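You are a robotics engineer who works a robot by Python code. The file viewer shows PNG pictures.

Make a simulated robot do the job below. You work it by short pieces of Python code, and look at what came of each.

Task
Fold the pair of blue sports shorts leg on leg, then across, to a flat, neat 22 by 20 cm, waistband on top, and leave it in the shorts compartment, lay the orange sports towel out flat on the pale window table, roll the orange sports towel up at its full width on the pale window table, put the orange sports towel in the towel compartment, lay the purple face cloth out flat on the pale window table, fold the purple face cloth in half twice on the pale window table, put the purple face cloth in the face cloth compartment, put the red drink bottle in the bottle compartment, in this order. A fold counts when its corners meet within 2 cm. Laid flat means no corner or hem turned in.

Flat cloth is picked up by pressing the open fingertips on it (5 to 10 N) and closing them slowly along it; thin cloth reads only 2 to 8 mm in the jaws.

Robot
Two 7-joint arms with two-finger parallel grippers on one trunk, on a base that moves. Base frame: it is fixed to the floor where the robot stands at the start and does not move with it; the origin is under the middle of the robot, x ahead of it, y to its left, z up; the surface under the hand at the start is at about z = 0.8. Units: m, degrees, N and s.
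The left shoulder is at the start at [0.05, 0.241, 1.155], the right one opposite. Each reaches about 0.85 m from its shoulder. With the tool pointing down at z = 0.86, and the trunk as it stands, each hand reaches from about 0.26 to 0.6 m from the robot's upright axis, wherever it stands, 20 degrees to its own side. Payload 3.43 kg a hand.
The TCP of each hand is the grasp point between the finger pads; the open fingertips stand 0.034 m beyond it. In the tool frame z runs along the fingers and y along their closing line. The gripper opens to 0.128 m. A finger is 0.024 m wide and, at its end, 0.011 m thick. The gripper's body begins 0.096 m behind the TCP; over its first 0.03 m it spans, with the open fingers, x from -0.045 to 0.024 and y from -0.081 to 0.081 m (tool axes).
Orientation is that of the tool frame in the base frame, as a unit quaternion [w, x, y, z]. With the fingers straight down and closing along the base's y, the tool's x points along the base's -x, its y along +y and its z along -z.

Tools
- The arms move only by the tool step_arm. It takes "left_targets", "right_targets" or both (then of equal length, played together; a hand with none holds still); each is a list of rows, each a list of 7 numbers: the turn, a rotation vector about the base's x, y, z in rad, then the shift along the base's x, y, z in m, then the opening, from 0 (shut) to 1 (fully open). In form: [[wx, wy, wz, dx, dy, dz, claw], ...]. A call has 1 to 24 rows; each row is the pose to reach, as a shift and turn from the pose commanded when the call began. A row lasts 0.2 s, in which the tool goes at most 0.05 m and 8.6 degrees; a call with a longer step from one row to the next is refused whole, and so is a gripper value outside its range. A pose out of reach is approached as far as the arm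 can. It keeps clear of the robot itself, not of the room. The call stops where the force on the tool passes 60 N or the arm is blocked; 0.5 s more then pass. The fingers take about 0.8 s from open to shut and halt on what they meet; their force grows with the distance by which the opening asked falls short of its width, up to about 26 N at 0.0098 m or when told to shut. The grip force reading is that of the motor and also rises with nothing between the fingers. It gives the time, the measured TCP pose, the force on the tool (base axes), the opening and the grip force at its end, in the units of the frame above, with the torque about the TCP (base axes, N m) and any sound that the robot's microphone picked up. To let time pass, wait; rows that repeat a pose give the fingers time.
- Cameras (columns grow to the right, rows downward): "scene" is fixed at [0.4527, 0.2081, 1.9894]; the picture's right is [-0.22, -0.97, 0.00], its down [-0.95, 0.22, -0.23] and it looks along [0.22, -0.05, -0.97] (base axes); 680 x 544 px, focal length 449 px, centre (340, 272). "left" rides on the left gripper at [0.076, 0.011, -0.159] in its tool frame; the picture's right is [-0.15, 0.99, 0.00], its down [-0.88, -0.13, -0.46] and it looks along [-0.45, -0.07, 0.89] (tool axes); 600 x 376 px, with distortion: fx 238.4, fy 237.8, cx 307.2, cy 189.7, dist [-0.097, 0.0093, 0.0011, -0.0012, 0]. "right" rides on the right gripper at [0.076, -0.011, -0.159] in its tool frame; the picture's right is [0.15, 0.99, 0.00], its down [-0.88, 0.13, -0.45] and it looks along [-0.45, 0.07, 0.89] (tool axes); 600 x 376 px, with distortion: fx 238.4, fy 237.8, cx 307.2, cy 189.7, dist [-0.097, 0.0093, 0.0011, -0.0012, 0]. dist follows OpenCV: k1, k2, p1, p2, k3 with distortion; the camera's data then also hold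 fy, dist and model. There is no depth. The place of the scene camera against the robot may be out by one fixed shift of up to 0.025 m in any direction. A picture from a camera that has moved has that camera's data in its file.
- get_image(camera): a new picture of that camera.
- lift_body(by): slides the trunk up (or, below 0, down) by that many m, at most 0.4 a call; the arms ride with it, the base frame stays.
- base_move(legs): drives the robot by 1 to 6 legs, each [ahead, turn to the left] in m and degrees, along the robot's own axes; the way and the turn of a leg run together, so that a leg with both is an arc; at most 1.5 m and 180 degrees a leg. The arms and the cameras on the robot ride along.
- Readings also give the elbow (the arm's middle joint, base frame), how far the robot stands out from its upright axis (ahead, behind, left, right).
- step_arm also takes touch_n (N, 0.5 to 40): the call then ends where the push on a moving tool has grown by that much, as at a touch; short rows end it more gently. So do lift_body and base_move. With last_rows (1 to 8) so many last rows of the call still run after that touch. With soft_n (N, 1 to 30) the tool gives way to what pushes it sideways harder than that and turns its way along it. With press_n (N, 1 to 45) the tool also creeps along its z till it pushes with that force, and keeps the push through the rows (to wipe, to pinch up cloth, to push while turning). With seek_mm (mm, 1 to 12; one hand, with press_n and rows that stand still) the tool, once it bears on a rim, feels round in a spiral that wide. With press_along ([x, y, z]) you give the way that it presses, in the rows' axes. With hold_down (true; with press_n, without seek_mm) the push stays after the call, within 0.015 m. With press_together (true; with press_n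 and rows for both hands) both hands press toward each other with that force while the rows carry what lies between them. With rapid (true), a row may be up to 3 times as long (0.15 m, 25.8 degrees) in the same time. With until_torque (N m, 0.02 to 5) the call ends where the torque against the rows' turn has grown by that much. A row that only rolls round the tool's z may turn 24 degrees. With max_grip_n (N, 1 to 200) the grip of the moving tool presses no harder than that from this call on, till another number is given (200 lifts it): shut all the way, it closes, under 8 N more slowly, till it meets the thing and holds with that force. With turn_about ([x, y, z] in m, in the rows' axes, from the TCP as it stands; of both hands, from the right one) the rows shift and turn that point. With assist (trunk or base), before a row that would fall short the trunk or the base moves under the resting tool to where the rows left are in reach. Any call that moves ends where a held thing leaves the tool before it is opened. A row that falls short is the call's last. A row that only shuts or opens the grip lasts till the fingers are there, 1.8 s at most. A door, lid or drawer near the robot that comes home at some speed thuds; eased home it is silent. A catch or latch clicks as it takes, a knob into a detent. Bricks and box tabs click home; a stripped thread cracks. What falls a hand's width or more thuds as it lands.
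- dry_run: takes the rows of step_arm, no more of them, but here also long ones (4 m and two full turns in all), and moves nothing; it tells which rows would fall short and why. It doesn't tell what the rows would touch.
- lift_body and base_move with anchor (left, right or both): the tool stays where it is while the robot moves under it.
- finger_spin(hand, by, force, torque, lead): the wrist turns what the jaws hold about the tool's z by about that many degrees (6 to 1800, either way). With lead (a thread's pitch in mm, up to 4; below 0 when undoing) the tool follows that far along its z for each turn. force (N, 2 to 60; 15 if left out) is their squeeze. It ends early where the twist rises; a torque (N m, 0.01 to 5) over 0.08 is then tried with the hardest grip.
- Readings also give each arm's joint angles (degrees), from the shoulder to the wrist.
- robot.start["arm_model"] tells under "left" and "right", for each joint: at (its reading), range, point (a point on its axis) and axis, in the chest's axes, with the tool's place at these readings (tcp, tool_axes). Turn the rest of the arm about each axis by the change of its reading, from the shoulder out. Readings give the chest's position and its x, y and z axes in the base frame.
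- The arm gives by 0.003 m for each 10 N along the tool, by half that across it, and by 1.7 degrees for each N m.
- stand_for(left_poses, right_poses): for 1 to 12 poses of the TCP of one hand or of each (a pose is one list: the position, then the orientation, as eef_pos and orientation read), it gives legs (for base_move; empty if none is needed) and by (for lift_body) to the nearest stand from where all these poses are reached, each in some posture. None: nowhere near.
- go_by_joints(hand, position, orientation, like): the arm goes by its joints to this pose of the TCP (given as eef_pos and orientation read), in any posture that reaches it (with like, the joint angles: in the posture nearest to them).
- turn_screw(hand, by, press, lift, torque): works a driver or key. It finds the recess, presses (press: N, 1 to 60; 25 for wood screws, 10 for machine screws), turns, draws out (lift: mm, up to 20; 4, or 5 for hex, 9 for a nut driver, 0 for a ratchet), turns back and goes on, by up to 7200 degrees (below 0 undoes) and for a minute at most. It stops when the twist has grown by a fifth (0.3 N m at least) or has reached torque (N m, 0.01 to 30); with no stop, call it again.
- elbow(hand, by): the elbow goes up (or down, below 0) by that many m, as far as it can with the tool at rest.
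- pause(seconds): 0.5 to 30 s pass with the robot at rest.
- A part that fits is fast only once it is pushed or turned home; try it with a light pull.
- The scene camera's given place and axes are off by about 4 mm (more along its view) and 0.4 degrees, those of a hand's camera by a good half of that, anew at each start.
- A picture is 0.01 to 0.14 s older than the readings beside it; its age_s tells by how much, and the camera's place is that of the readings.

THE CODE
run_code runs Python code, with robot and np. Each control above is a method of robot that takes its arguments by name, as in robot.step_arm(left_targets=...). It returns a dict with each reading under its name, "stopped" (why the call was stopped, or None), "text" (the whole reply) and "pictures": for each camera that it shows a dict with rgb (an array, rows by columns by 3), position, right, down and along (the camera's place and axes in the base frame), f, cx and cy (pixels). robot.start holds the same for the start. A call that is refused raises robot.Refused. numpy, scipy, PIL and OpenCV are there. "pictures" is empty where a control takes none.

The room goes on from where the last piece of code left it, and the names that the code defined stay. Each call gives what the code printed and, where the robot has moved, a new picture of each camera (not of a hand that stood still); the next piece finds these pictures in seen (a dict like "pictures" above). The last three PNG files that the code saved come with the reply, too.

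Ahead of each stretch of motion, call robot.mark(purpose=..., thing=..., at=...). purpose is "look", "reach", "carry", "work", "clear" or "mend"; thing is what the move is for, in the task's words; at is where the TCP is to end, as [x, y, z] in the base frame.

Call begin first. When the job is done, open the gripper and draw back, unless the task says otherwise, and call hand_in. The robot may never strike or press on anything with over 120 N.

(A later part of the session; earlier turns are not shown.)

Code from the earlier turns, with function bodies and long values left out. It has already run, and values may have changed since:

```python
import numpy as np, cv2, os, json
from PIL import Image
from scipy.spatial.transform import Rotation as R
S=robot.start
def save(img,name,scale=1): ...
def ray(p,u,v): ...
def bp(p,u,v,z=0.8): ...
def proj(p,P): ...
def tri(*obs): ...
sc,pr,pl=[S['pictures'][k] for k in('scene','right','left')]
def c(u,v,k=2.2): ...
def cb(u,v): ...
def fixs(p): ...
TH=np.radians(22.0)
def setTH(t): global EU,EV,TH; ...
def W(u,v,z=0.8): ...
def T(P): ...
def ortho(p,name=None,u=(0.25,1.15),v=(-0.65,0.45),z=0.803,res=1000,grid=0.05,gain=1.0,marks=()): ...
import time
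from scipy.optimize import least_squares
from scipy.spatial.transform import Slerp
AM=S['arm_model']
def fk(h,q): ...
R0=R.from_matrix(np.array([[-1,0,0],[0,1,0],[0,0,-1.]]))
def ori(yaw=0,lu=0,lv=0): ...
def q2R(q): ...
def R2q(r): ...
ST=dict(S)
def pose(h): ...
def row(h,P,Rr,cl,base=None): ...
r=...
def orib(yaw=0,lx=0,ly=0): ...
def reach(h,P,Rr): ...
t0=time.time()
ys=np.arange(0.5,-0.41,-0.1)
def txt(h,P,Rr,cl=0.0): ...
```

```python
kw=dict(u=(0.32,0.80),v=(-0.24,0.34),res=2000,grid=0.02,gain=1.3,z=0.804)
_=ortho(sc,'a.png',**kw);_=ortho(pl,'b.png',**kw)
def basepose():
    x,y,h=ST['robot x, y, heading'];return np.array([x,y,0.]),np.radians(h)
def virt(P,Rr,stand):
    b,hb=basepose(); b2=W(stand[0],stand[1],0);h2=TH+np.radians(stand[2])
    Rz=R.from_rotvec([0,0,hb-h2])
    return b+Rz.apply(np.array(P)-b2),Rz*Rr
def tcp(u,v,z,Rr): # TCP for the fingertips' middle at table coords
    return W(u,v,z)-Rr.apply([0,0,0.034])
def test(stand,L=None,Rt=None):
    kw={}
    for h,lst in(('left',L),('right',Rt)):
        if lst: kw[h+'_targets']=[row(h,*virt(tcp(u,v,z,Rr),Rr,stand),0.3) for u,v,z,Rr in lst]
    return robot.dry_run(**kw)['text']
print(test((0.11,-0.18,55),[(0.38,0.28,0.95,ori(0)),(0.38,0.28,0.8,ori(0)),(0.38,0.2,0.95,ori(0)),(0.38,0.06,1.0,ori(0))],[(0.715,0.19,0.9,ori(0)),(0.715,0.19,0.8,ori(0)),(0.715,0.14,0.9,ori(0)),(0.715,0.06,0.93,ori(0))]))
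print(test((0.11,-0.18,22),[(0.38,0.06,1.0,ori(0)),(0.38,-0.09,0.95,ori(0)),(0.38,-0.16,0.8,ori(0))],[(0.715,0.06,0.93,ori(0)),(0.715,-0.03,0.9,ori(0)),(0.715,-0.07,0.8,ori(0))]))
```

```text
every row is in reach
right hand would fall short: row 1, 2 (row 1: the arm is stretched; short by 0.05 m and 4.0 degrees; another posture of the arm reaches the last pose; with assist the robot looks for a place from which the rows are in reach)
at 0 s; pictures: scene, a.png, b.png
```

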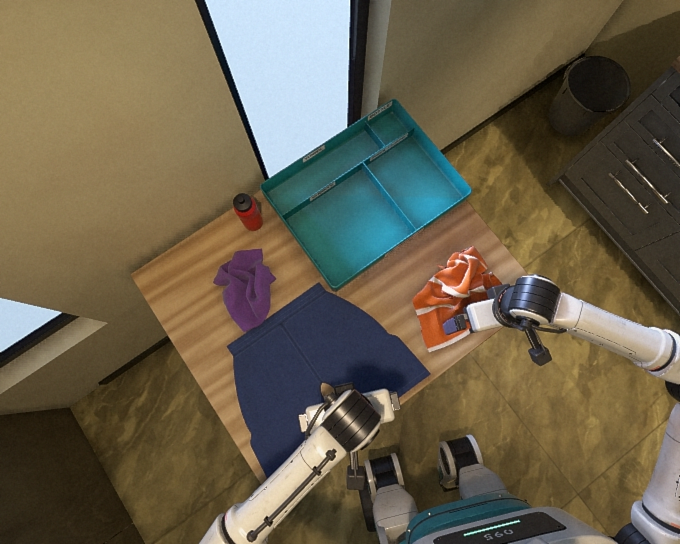

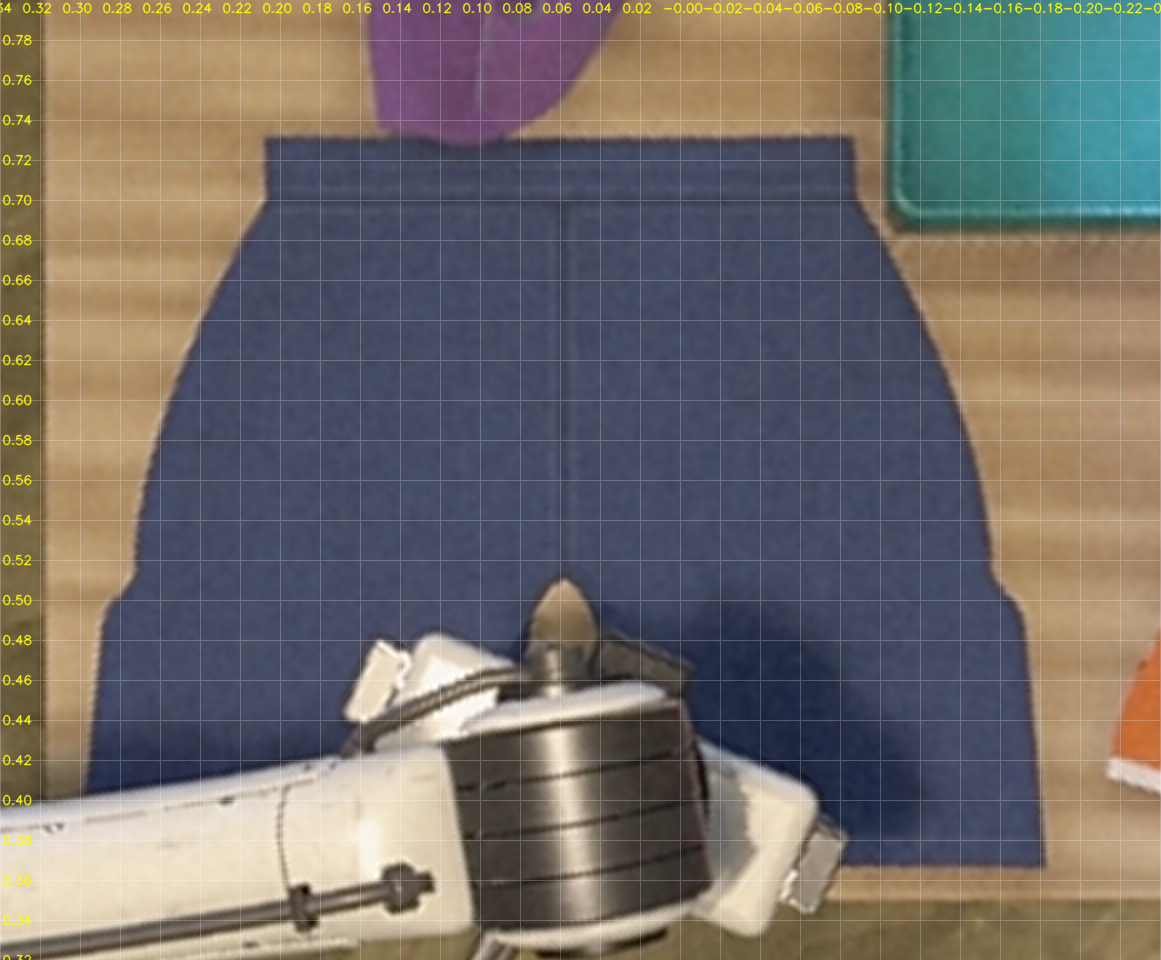

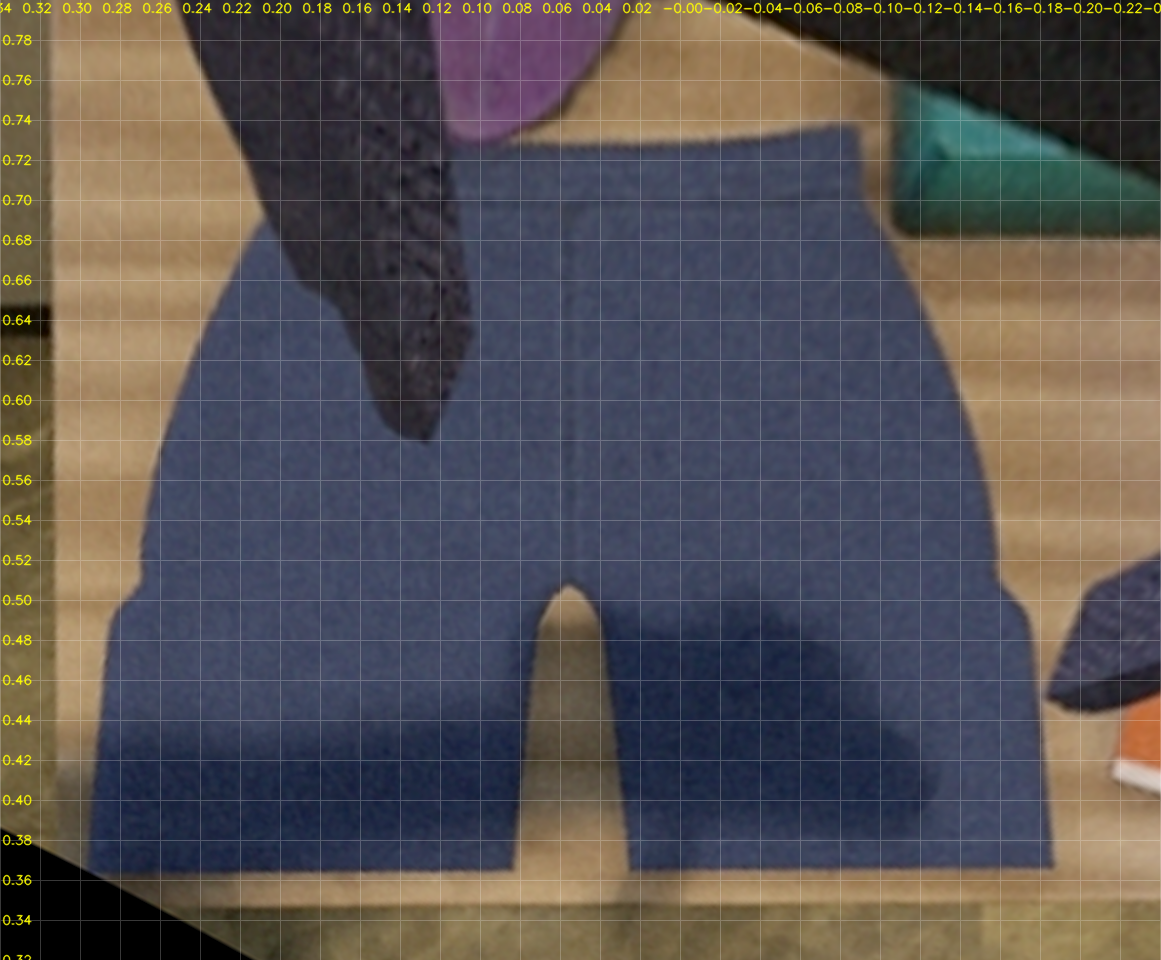

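```python
LOG=[]
def upd(r,quiet=False):
    global ST
    for k,v in r.items():
        if k!='pictures': ST[k]=v
    if r.get('stopped'): print('STOPPED:',r['stopped'])
    if not quiet: stat()
    return r
def tip(h):
    p,r=pose(h);return T(p+r.apply([0,0,0.034]))
def stat():
    b,hb=basepose()
    print('t=%.1f base'%ST['time'],T(b)[:2],'%.1f'%np.degrees(hb-TH),'chestz',ST['chest position'][2])
    for h in('left','right'):
        print('  ',h,'tip',tip(h),'gap %.4f'%ST[h+'_finger_gap'],'gf',ST[h+'_gripper_force'],'F',np.round(T(ST[h+'_force']),1),'q',np.round(ST[h+'_joint angles']).astype(int))
def wrap(a): return (a+180)%360-180
def legs_to(u,v,h):
    b,hb=basepose();d=W(u,v,0)-b;a=np.degrees(np.arctan2(d[1],d[0]))
    return [[0,float(wrap(a-np.degrees(hb)))],[float(np.linalg.norm(d)),0],[0,float(wrap(h+np.degrees(TH)-a))]]
lg=legs_to(0.11,-0.175,55);print(lg)
robot.mark(purpose='reach',thing='pair of blue sports shorts',at=[float(x) for x in W(0.715,0.19,0.84)])
r=upd(robot.base_move(legs=lg));print(r['text'])
```

```text
[[0, -35.611196690325045], [0.2050861347242318, 0], [0, 113.51119669032505]]
t=8.0 base [ 0.1075 -0.1737] 54.1 chestz 1.155
   left tip [0.1816 0.2596 1.1041] gap 0.1281 gf 0.1 F [-1.4 -0.3 -1.4] q [ 135   43 -106  103  125  -98   58]
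   right tip [0.4868 0.1637 1.0552] gap 0.1281 gf 0.3 F [-0.   0.2  1.3] q [ 116   23  -98   79  -67   97 -124]
time: 8.0
left_eef_pos: [0.0679, 0.3095, 1.1381]
left_orientation: [0.0, -0.62, 0.785, -0.001]
left_force: [-1.2, -0.8, -1.4]
left_moment: [0.12, -0.18, 0.05]
left_finger_gap: 0.1281
left_gripper_force: 0.1
left_joint angles: [134.9, 42.6, -106.3, 102.8, 124.9, -98.0, 57.8]
left_elbow: [-0.207, 0.199, 1.321]
right_eef_pos: [0.3865, 0.3381, 1.0892]
right_orientation: [0.001, -0.62, 0.785, 0.001]
right_force: [-0.1, 0.2, 1.3]
right_moment: [0.09, 0.02, -0.03]
right_finger_gap: 0.1281
right_gripper_force: 0.3
right_joint angles: [116.2, 22.9, -98.2, 79.1, -66.8, 96.8, -124.2]
right_elbow: [0.573, 0.106, 1.282]
trunk travel left (down, up): [-0.326, 0.075]
robot x, y, heading: [0.166, -0.1191, 76.7]
stands out: [0.54, 0.28, 0.5, 0.41]
chest position: [0.1665, -0.1201, 1.155]
chest axes: [[0.2309, 0.973, 0.0], [-0.973, 0.2309, 0.0], [0.0, 0.0, 1.0]]
at 8 s; pictures: scene, right, left
```

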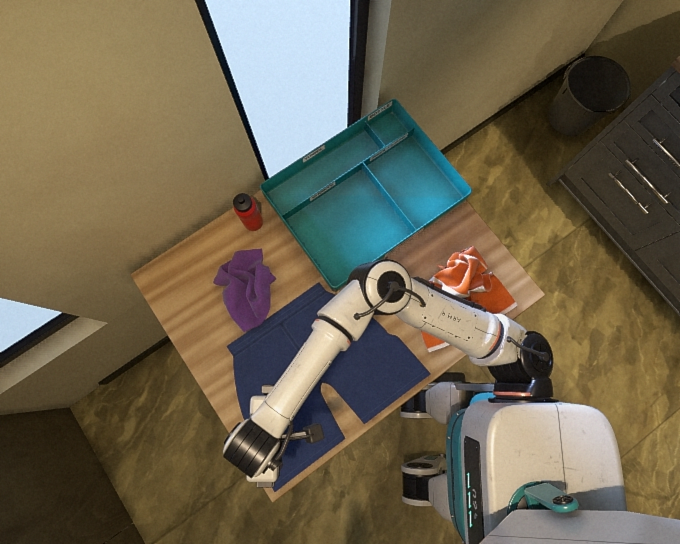

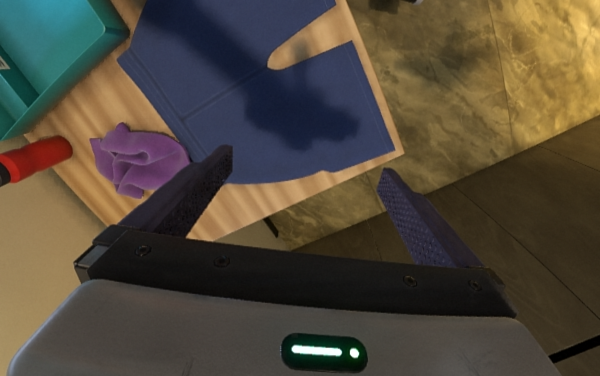

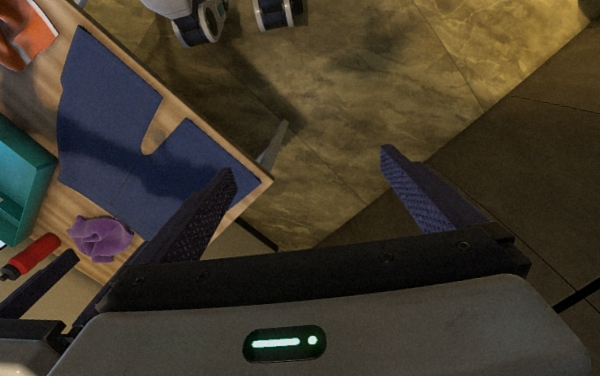

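```python
from scipy.interpolate import PchipInterpolator
CL={'left':1.0,'right':1.0}
def mkpath(h,wps,m=200):
    """wps: list of (u,v,ztip,Rot,gap_m or None). dense path through them, from the present pose"""
    p0,r0=pose(h)
    P=[p0+r0.apply([0,0,0.034])]+[W(*w[:3]) for w in wps]
    Rs=[r0];C=[CL[h]]
    for w in wps:
        Rs.append(w[3] if w[3] is not None else Rs[-1]);C.append(C[-1] if w[4] is None else min(1,w[4]/0.128))
    P=np.array(P)
    return P,Rs,np.array(C)
def plan(L=None,Rt=None,step=0.04,ang=7.0,n=None,nmin=2,hold=0):
    hs=[(h,w) for h,w in(('left',L),('right',Rt)) if w]
    D={h:mkpath(h,w) for h,w in hs}
    def seg(h):
        P,Rs,C=D[h]
        return np.array([max(np.linalg.norm(P[i+1]-P[i])/step,np.degrees((Rs[i+1]*Rs[i].inv()).magnitude())/ang,abs(C[i+1]-C[i])/0.25,0.05) for i in range(len(P)-1)])
    sg={h:seg(h) for h in D}
    if len(D)==2 and len(sg['left'])==len(sg['right']):
        m=np.maximum(sg['left'],sg['right']);sg={h:m for h in D}
    N=n or max(nmin,int(np.ceil(max(s.sum() for s in sg.values()))))
    while True:
        out={};ok=True
        for h in D:
            P,Rs,C=D[h];t=np.r_[0,np.cumsum(sg[h])];t/=t[-1]
            ts=np.clip(np.linspace(0,1,N+1),0,1)
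            Pp=PchipInterpolator(t,P)(ts);Rr=Slerp(t,R.concatenate(Rs))(ts);Cc=np.interp(ts,t,C)
            Tc=Pp-Rr.apply([0,0,0.034])
            if np.linalg.norm(np.diff(Tc,axis=0),axis=1).max()>0.049 or max(np.degrees((Rr[i+1]*Rr[i].inv()).magnitude()) for i in range(N))>8.4: ok=False
            out[h]=[(Tc[i],Rr[i],float(np.clip(Cc[i],0,1))) for i in range(1,N+1)]
            out[h]+=[out[h][-1]]*hold
        if ok: return out
        N+=1
def dry(pl):
    n=len(next(iter(pl.values())));idx=np.unique(np.linspace(0,n-1,min(n,24)).round().astype(int))
    return robot.dry_run(**{h+'_targets':[row(h,*pl[h][i]) for i in idx] for h in pl})['text']
def run(pl,check=True,quiet=False,**kw):
    if check:
        t=dry(pl)
        if 'every row' not in t: print('NOT RUN:',t);return None
    n=len(next(iter(pl.values())));k=int(np.ceil(n/24));b=np.linspace(0,n,k+1).round().astype(int)
    for j in range(k):
        base={h:(pose(h) if j==0 else pl[h][b[j]-1][:2]) for h in pl}
        r=upd(robot.step_arm(**{h+'_targets':[row(h,*x,base=base[h]) for x in pl[h][b[j]:b[j+1]]] for h in pl},**kw),quiet=True)
        for h in pl: CL[h]=pl[h][b[j+1]-1][2]
        if r.get('stopped'): break
    if not quiet: stat()
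    return r
def go(L=None,Rt=None,step=0.04,ang=7.0,n=None,hold=0,check=True,**kw):
    return run(plan(L,Rt,step,ang,n,hold=hold),check=check,**kw)
def mark(p,thing,u,v,z): robot.mark(purpose=p,thing=thing,at=[float(x) for x in W(u,v,z)])
SH='pair of blue sports shorts'
mark('reach',SH,0.714,0.19,0.84)
r=go([(0.36,0.285,0.93,ori(0),0.05),(0.383,0.285,0.835,ori(0),0.036)],[(0.69,0.19,0.93,ori(0),0.05),(0.713,0.192,0.84,ori(0),0.036)])
```

```text
t=10.6 base [ 0.1074 -0.1736] 54.0 chestz 1.1545
   left tip [0.3832 0.2845 0.8349] gap 0.0363 gf 0.1 F [-1.6 -0.3 -0.1] q [  96   10 -110   69  103  -75    2]
   right tip [0.7128 0.1914 0.84  ] gap 0.0363 gf 0.0 F [-0.6  0.9  1.8] q [  89   14 -107   23  -74   83 -118]
at 11 s; pictures: scene, right, left
```

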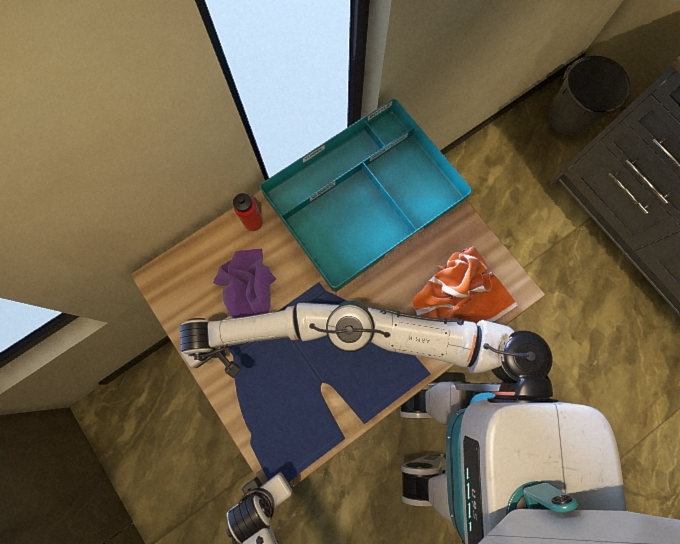

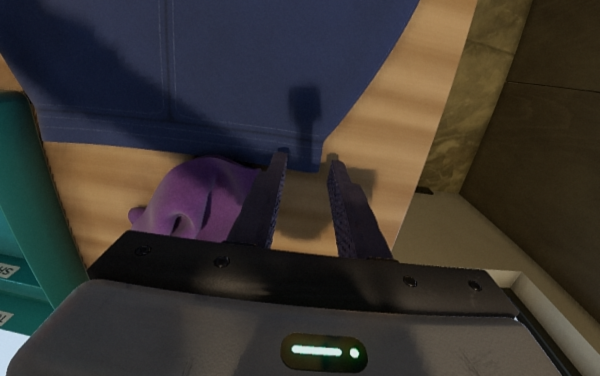

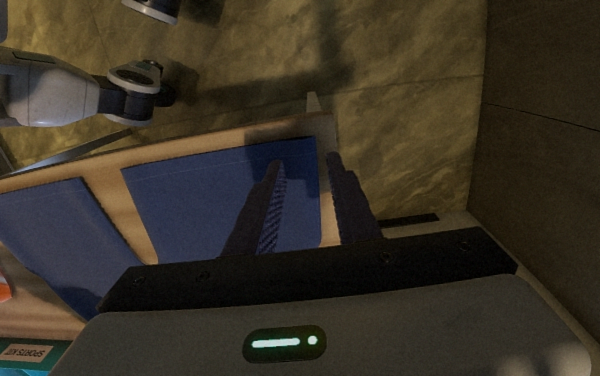

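```python
def crop(p,name,x0,y0,x1,y1,s=4,g=1.6):
    save((255*(p['rgb'][y0:y1,x0:x1]/255.)**(1/g)).astype(np.uint8),name,s)
crop(seen['right'],'a.png',130,60,420,230,4,2.0);crop(seen['left'],'b.png',60,90,380,270,4,2.0)
A=ortho(seen['right'],'t1.png',u=(0.64,0.78),v=(0.12,0.28),res=4000,grid=0.02,gain=2,z=0.804)
B=ortho(seen['left'],'t2.png',u=(0.32,0.46),v=(0.2,0.36),res=4000,grid=0.02,gain=2,z=0.804)
def hcat(names,out):
    ims=[np.array(Image.open(n)) for n in names];H=max(i.shape[0] for i in ims)
    Image.fromarray(np.hstack([np.pad(i,((0,H-i.shape[0]),(0,4),(0,0))) for i in ims])).save(out)
    for n in names: os.remove(n)
hcat(['t1.png','t2.png'],'c.png')
```

```text
at 11 s; pictures: a.png, b.png, c.png
```

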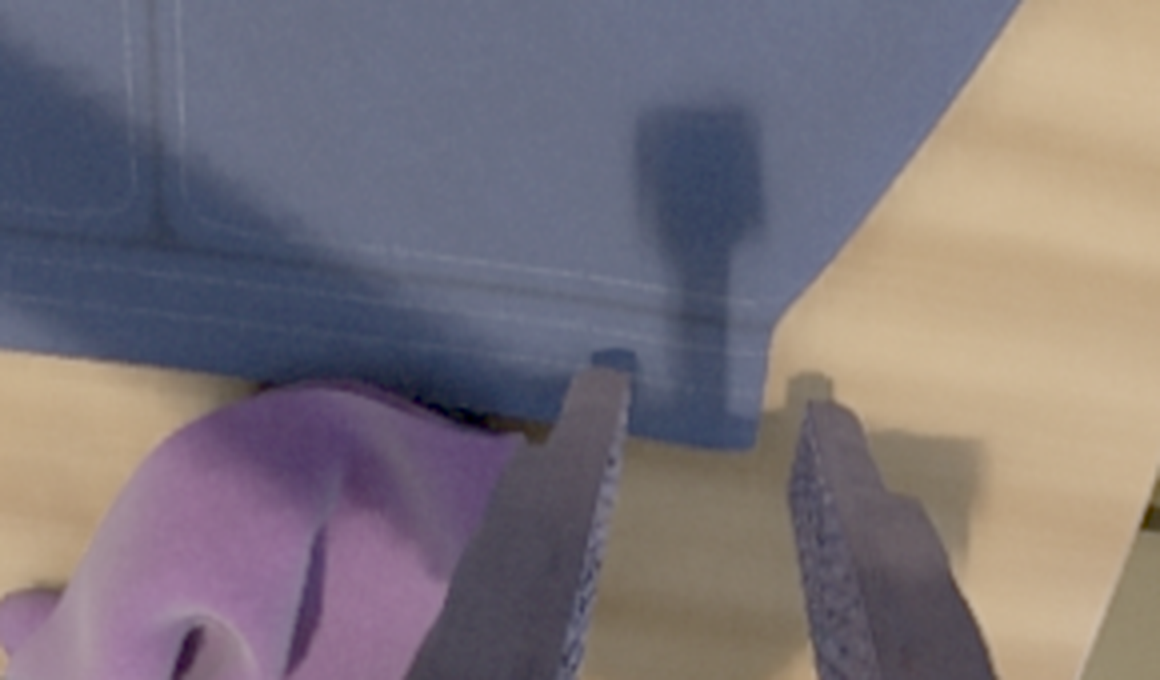

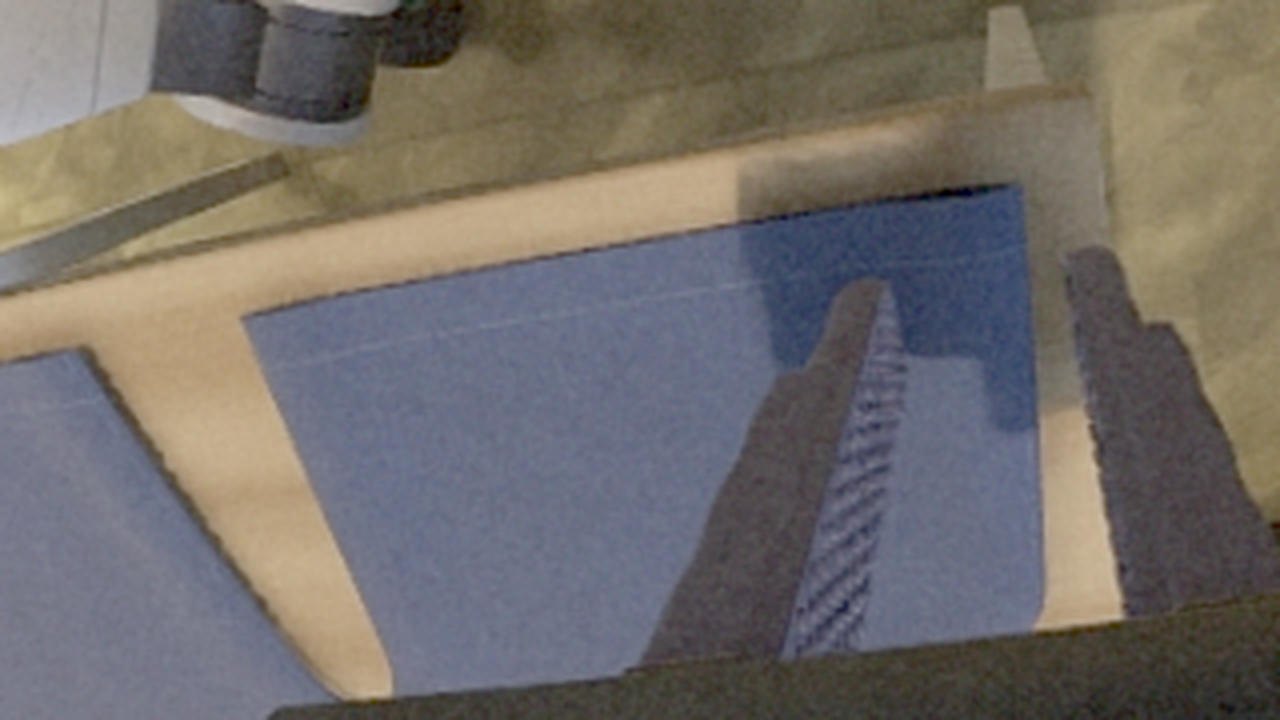

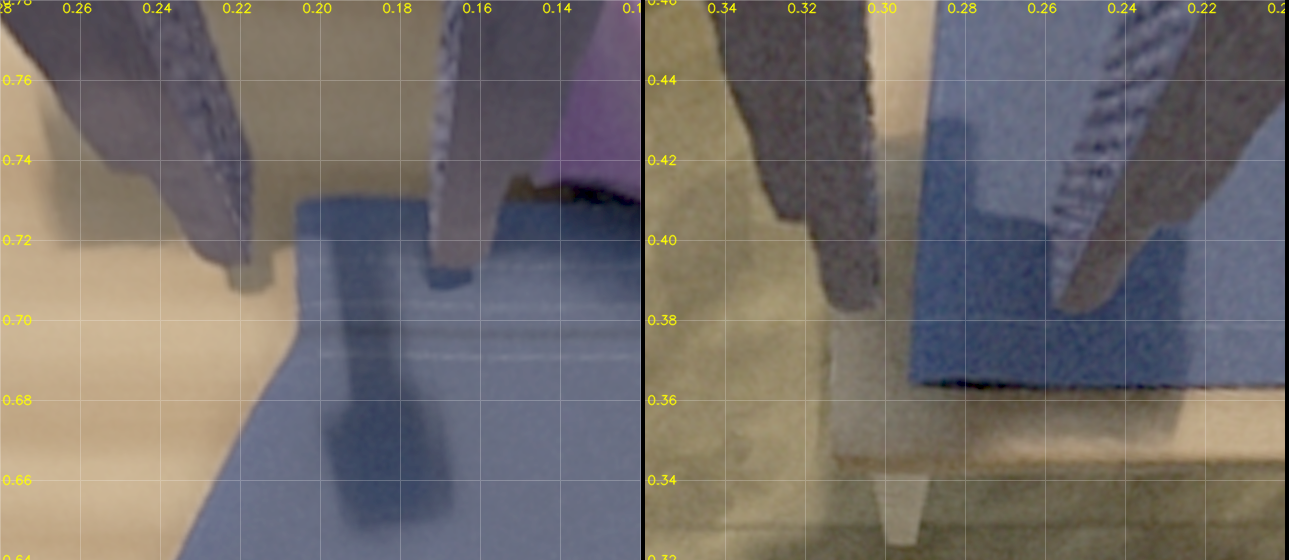

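```python
def pinch(hands,f=7,nh=5,nc=5,**kw):
    rows={}
    for h in hands:
        c0=CL[h]
        rows[h+'_targets']=[[0,0,0,0,0,0,c0]]*nh+[[0,0,0,0,0,0,float(c0*(1-(i+1)/nc))] for i in range(nc)]+[[0,0,0,0,0,0,0.]]
        CL[h]=0.
    r=upd(robot.step_arm(**rows,press_n=f,**kw));return r
mark('reach',SH,0.714,0.185,0.836)
r=go([(0.379,0.272,0.807,ori(0),0.032)],[(0.714,0.185,0.807,ori(0),0.032)],step=0.015)
r=pinch(['left','right']);print(r['text'])
```

```text
t=12.2 base [ 0.1074 -0.1737] 54.0 chestz 1.1544
   left tip [0.3787 0.2723 0.8069] gap 0.0225 gf 0.1 F [-1.4 -0.1 -0.4] q [  94   11 -112   73  100  -71    6]
   right tip [0.714  0.1854 0.8071] gap 0.0324 gf 0.0 F [-0.8  0.4 -0.3] q [  86   15 -107   25  -75   79 -117]
t=20.6 base [ 0.1074 -0.1737] 54.0 chestz 1.1545
   left tip [0.3796 0.2717 0.8028] gap 0.0030 gf 5.9 F [-1.5  0.4  7.5] q [  93   10 -111   72  100  -71    5]
   right tip [0.7137 0.1856 0.8037] gap 0.0051 gf 25.8 F [-0.7  0.4  7. ] q [  86   15 -107   25  -75   79 -117]
time: 20.6
left_eef_pos: [0.2458, 0.3967, 0.8368]
left_orientation: [0.004, -0.198, 0.98, 0.0]
left_force: [-1.5, -0.2, 7.5]
left_mean force: [-1.65, -0.05, 6.64]
left_moment: [-0.04, -0.46, -0.08]
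left_finger_gap: 0.003
left_gripper_force: 5.9
left_joint angles: [93.1, 10.4, -111.1, 71.8, 99.8, -71.2, 5.4]
left_elbow: [-0.022, 0.293, 1.164]
right_eef_pos: [0.5873, 0.4456, 0.8377]
right_orientation: [0.004, -0.196, 0.981, 0.0]
right_force: [-0.8, 0.1, 7.0]
right_mean force: [-1.05, -0.34, 6.77]
right_moment: [-0.09, -0.24, 0.0]
right_finger_gap: 0.0051
right_gripper_force: 25.8
right_joint angles: [85.8, 15.0, -107.1, 24.6, -75.4, 78.7, -117.1]
right_elbow: [0.543, 0.153, 1.126]
left joints allow a turn about the tool's z of: [170.0, -170.0]
right joints allow a turn about the tool's z of: [290.0, -50.0]
trunk travel left (down, up): [-0.326, 0.075]
robot x, y, heading: [0.1659, -0.1191, 76.6]
stands out: [0.71, 0.28, 0.35, 0.36]
chest position: [0.1661, -0.1212, 1.1545]
chest axes: [[0.231, 0.9729, 0.0013], [-0.9729, 0.231, -0.0002], [-0.0005, -0.0012, 1.0]]
at 21 s; pictures: scene, right, left
```

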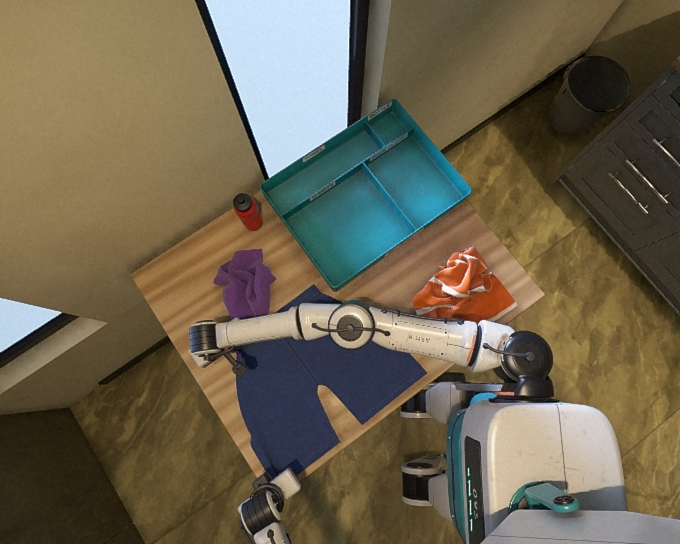

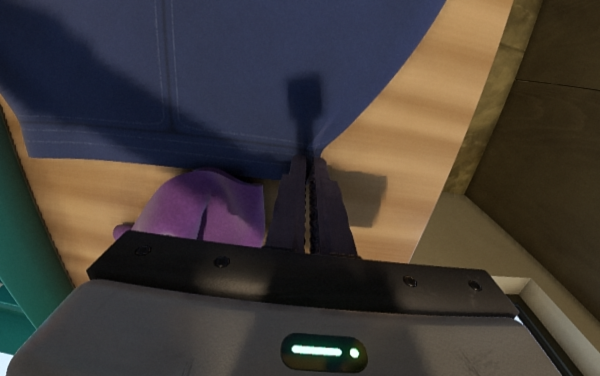

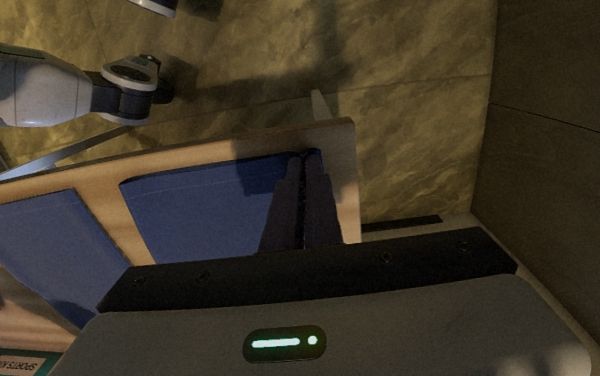

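```python
crop(seen['right'],'a.png',170,90,420,260,4,2.0);crop(seen['left'],'b.png',90,110,380,270,4,2.0)
_=ortho(seen['scene'],'c.png',**kw)
```

```text
at 21 s; pictures: a.png, b.png, c.png
```

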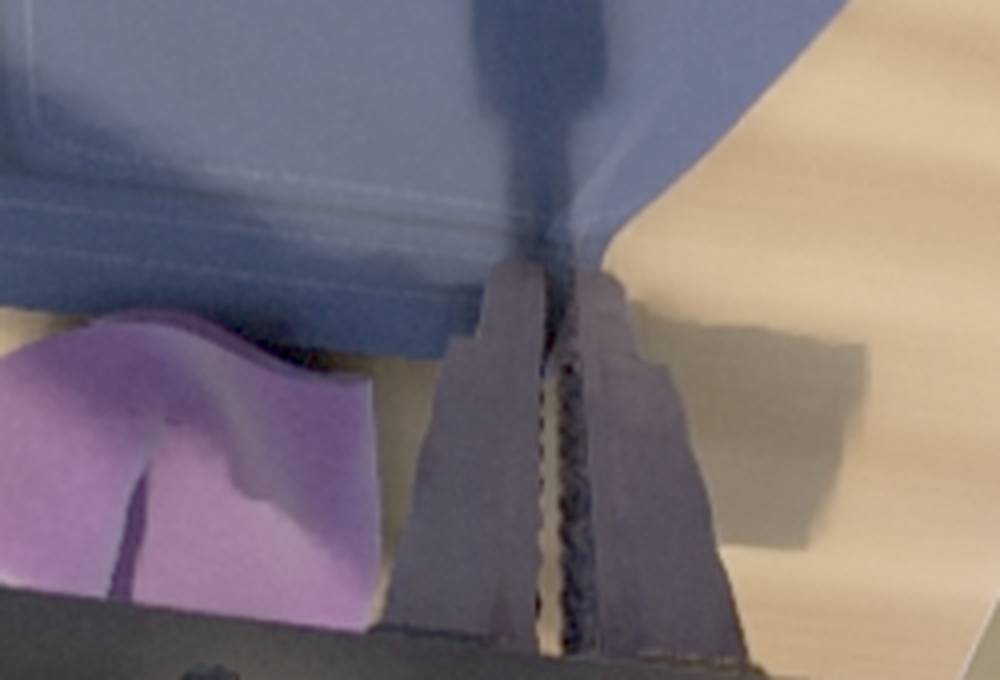

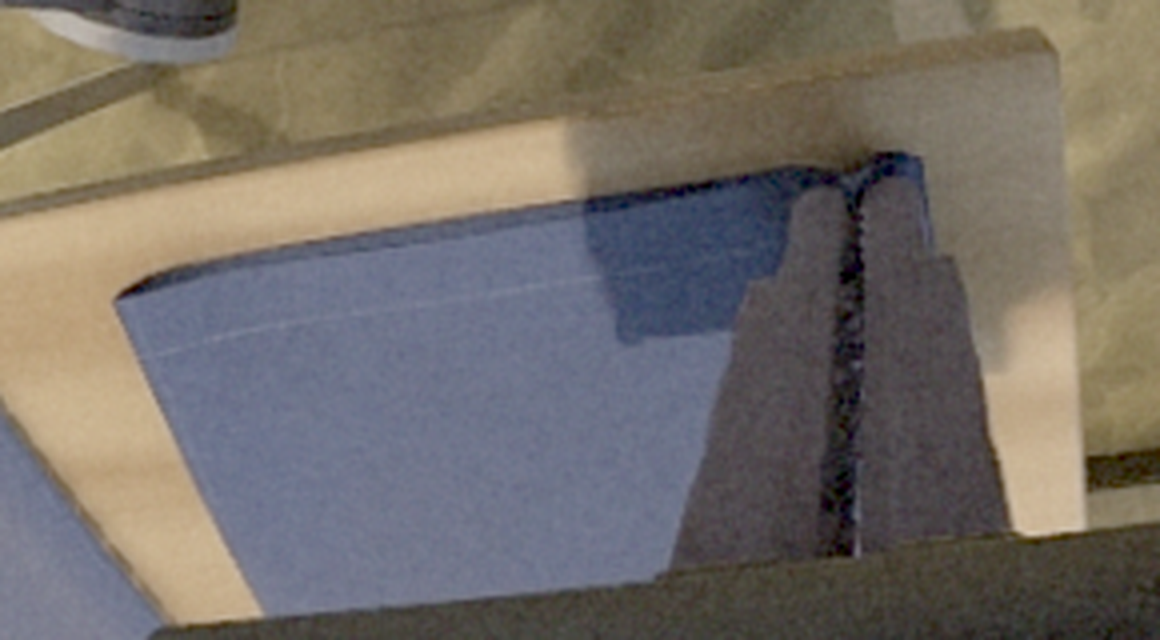

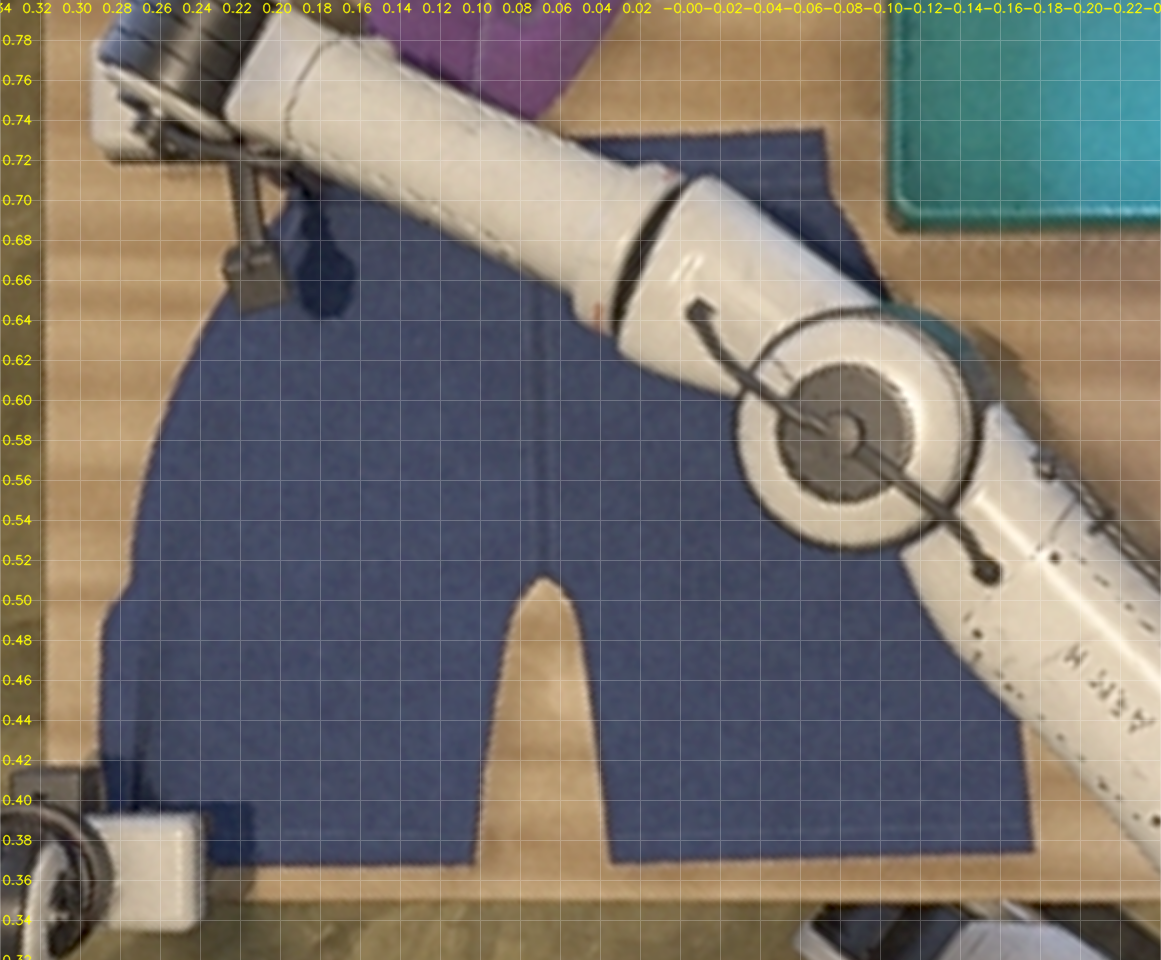

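```python
def arc(u0,u1,vc,r,hgt,a,z0=0.803):
    s=a/180
    return (u0+(u1-u0)*s, vc+r*np.cos(np.radians(a)), z0+hgt*np.sin(np.radians(a)))
mark('work',SH,0.714,0.07,0.93)
L=[(*arc(0.379,0.387,0.065,0.203,0.185,a),ori(0),0) for a in(15,35,60,90)]
Rt=[(*arc(0.714,0.719,0.073,0.110,0.098,a),ori(0,-8*a/90),0) for a in(15,35,60,90)]
r=go(L,Rt,step=0.028)
```

```text
t=23.3 base [ 0.1074 -0.1737] 54.0 chestz 1.1543
   left tip [0.3819 0.0657 0.9846] gap 0.0027 gf 5.9 F [-0.1  0.4 -1. ] q [115  -1 -97  91 115 -84  35]
   right tip [0.7167 0.0729 0.898 ] gap 0.0048 gf 25.6 F [-1.4 -0.7  1.3] q [ 105   47 -112   80  -86   81  -94]
at 24 s; pictures: scene, right, left
```

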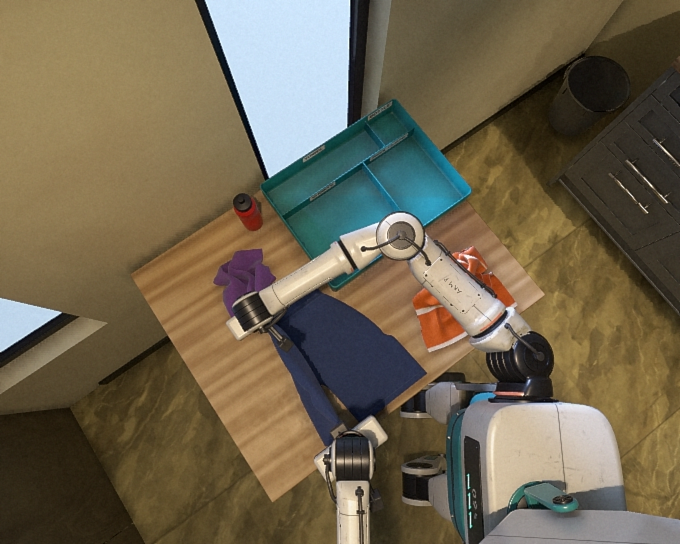

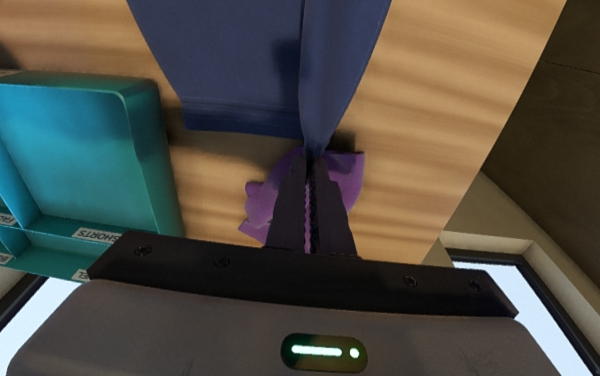

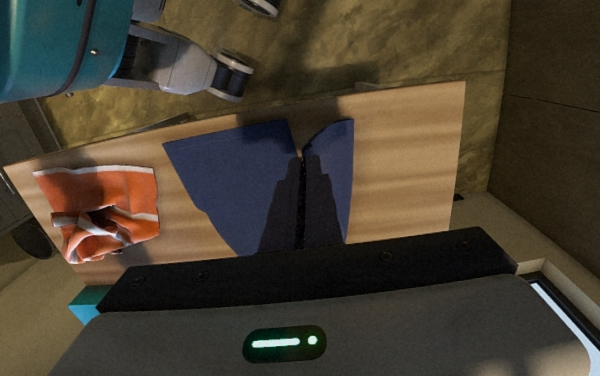

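```python
kw=dict(u=(0.32,0.80),v=(-0.24,0.2),res=1500,grid=0.02,gain=1.6,z=0.805)
_=ortho(seen['scene'],'t1.png',**kw);_=ortho(seen['right'],'t2.png',**kw);hcat(['t1.png','t2.png'],'a.png')
crop(seen['left'],'b.png',130,90,400,270,4,2.0);crop(seen['right'],'c.png',160,0,420,230,4,2.0)
def myik(h,P,Rr,q0=None,stand=None):
    if stand is None: b,hb=basepose()
    else: b=W(stand[0],stand[1],0);hb=TH+np.radians(stand[2])
    Rb=R.from_rotvec([0,0,hb]);c=b+[0,0,ST['chest position'][2]]
    p=Rb.inv().apply(np.array(P)-c);Rm=Rb.inv()*Rr
    q0=np.array(ST[h+'_joint angles'] if q0 is None else q0,float);rg=np.array(AM[h]['range'])
    def f(q):
        a,Ra,_=fk(h,q);return np.r_[(a-p)*100,(R.from_matrix(Ra)*Rm.inv()).as_rotvec()*30,(q-q0)*0.002]
    s=least_squares(f,np.clip(q0,rg[:,0]+1,rg[:,1]-1),bounds=(rg[:,0],rg[:,1]))
    a,Ra,pts=fk(h,s.x)
    return s.x,np.linalg.norm(s.fun[:6])/100,np.array([T(c+Rb.apply(x)) for x in pts]),np.linalg.norm(pts[5]-pts[1])
for hd in(18,22,26):
    st=(0.107,-0.174,hd)
    for h,u,v,z,o in(('right',0.717,0.073,0.9,ori(0,-8)),('right',0.717,-0.04,0.815,ori(0,-5,-20)),('left',0.386,-0.142,0.81,ori(0)),('left',0.386,-0.16,0.81,ori(0,0,-10))):
        q,e,pts,d=myik(h,tcp(u,v,z,o),o,stand=st);print(hd,h,np.round(q),'%.3f %.3f'%(e,d),'elbow',pts[3],'wrist',pts[5])
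    print(test(st,[(0.383,0.065,0.985,ori(0)),(0.386,-0.08,0.94,ori(0)),(0.386,-0.142,0.81,ori(0))],[(0.717,0.073,0.9,ori(0,-8)),(0.717,-0.01,0.87,ori(0,-6,-10)),(0.717,-0.04,0.815,ori(0,-5,-20))]))
```

```text
18 right [  91.  -23.  -92.    9.  -94.   83. -129.] 0.026 0.611 elbow [ 0.4499 -0.1695  1.1602] wrist [0.6566 0.0487 1.1655]
18 right [  87.   20. -101.   64.  -82.   57. -120.] 0.000 0.538 elbow [ 0.5389 -0.3816  1.1325] wrist [ 0.694  -0.1322  1.0677]
18 left [ 102.   -3. -112.  111.   93.  -64.   93.] 0.000 0.380 elbow [0.3802 0.1298 1.2084] wrist [ 0.3861 -0.142   1.08  ]
18 left [ 107.  -18. -115.  101.  103.  -68.   93.] 0.000 0.421 elbow [0.3808 0.0513 1.2298] wrist [ 0.3861 -0.2069  1.0759]
right hand would fall short: row 1, 2 (row 1: the arm would meet the robot's body; short by 0.058 m and 5.0 degrees; another posture of the arm reaches the last pose; with assist the robot looks for a place from which the rows are in reach)
22 right [  92.  -20. -105.    8.  -81.   83. -130.] 0.013 0.611 elbow [ 0.4595 -0.1555  1.1606] wrist [0.668  0.061  1.1665]
22 right [  88.   27. -103.   71.  -83.   56. -117.] 0.000 0.521 elbow [ 0.5537 -0.3888  1.1379] wrist [ 0.694  -0.1322  1.0677]
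22 left [ 102.   -7. -112.  108.   95.  -64.   89.] 0.000 0.393 elbow [0.3628 0.1282 1.2097] wrist [ 0.3861 -0.142   1.08  ]
22 left [ 107.  -21. -114.   98.  103.  -69.   90.] 0.000 0.432 elbow [0.3645 0.0518 1.2275] wrist [ 0.3861 -0.2069  1.0759]
right hand would fall short: row 1 (row 1: the arm is stretched; short by 0.03 m and 3.0 degrees; another posture of the arm reaches the last pose; with assist the robot looks for a place from which the rows are in reach)
26 right [  93.  -14. -105.   13.  -80.   85. -127.] 0.000 0.611 elbow [ 0.4813 -0.1536  1.1648] wrist [0.6792 0.0728 1.1674]
26 right [  89.   34. -104.   77.  -84.   55. -113.] 0.000 0.504 elbow [ 0.5671 -0.3942  1.1432] wrist [ 0.694  -0.1322  1.0677]
26 left [ 102.  -11. -112.  105.   96.  -64.   86.] 0.000 0.405 elbow [0.3456 0.126  1.2102] wrist [ 0.3861 -0.142   1.08  ]
26 left [ 103.  -23. -112.   95.  100.  -73.   87.] 0.000 0.442 elbow [0.3518 0.0599 1.2103] wrist [ 0.3861 -0.2069  1.0759]
every row is in reach
at 25 s; pictures: scene, a.png, b.png, c.png
```

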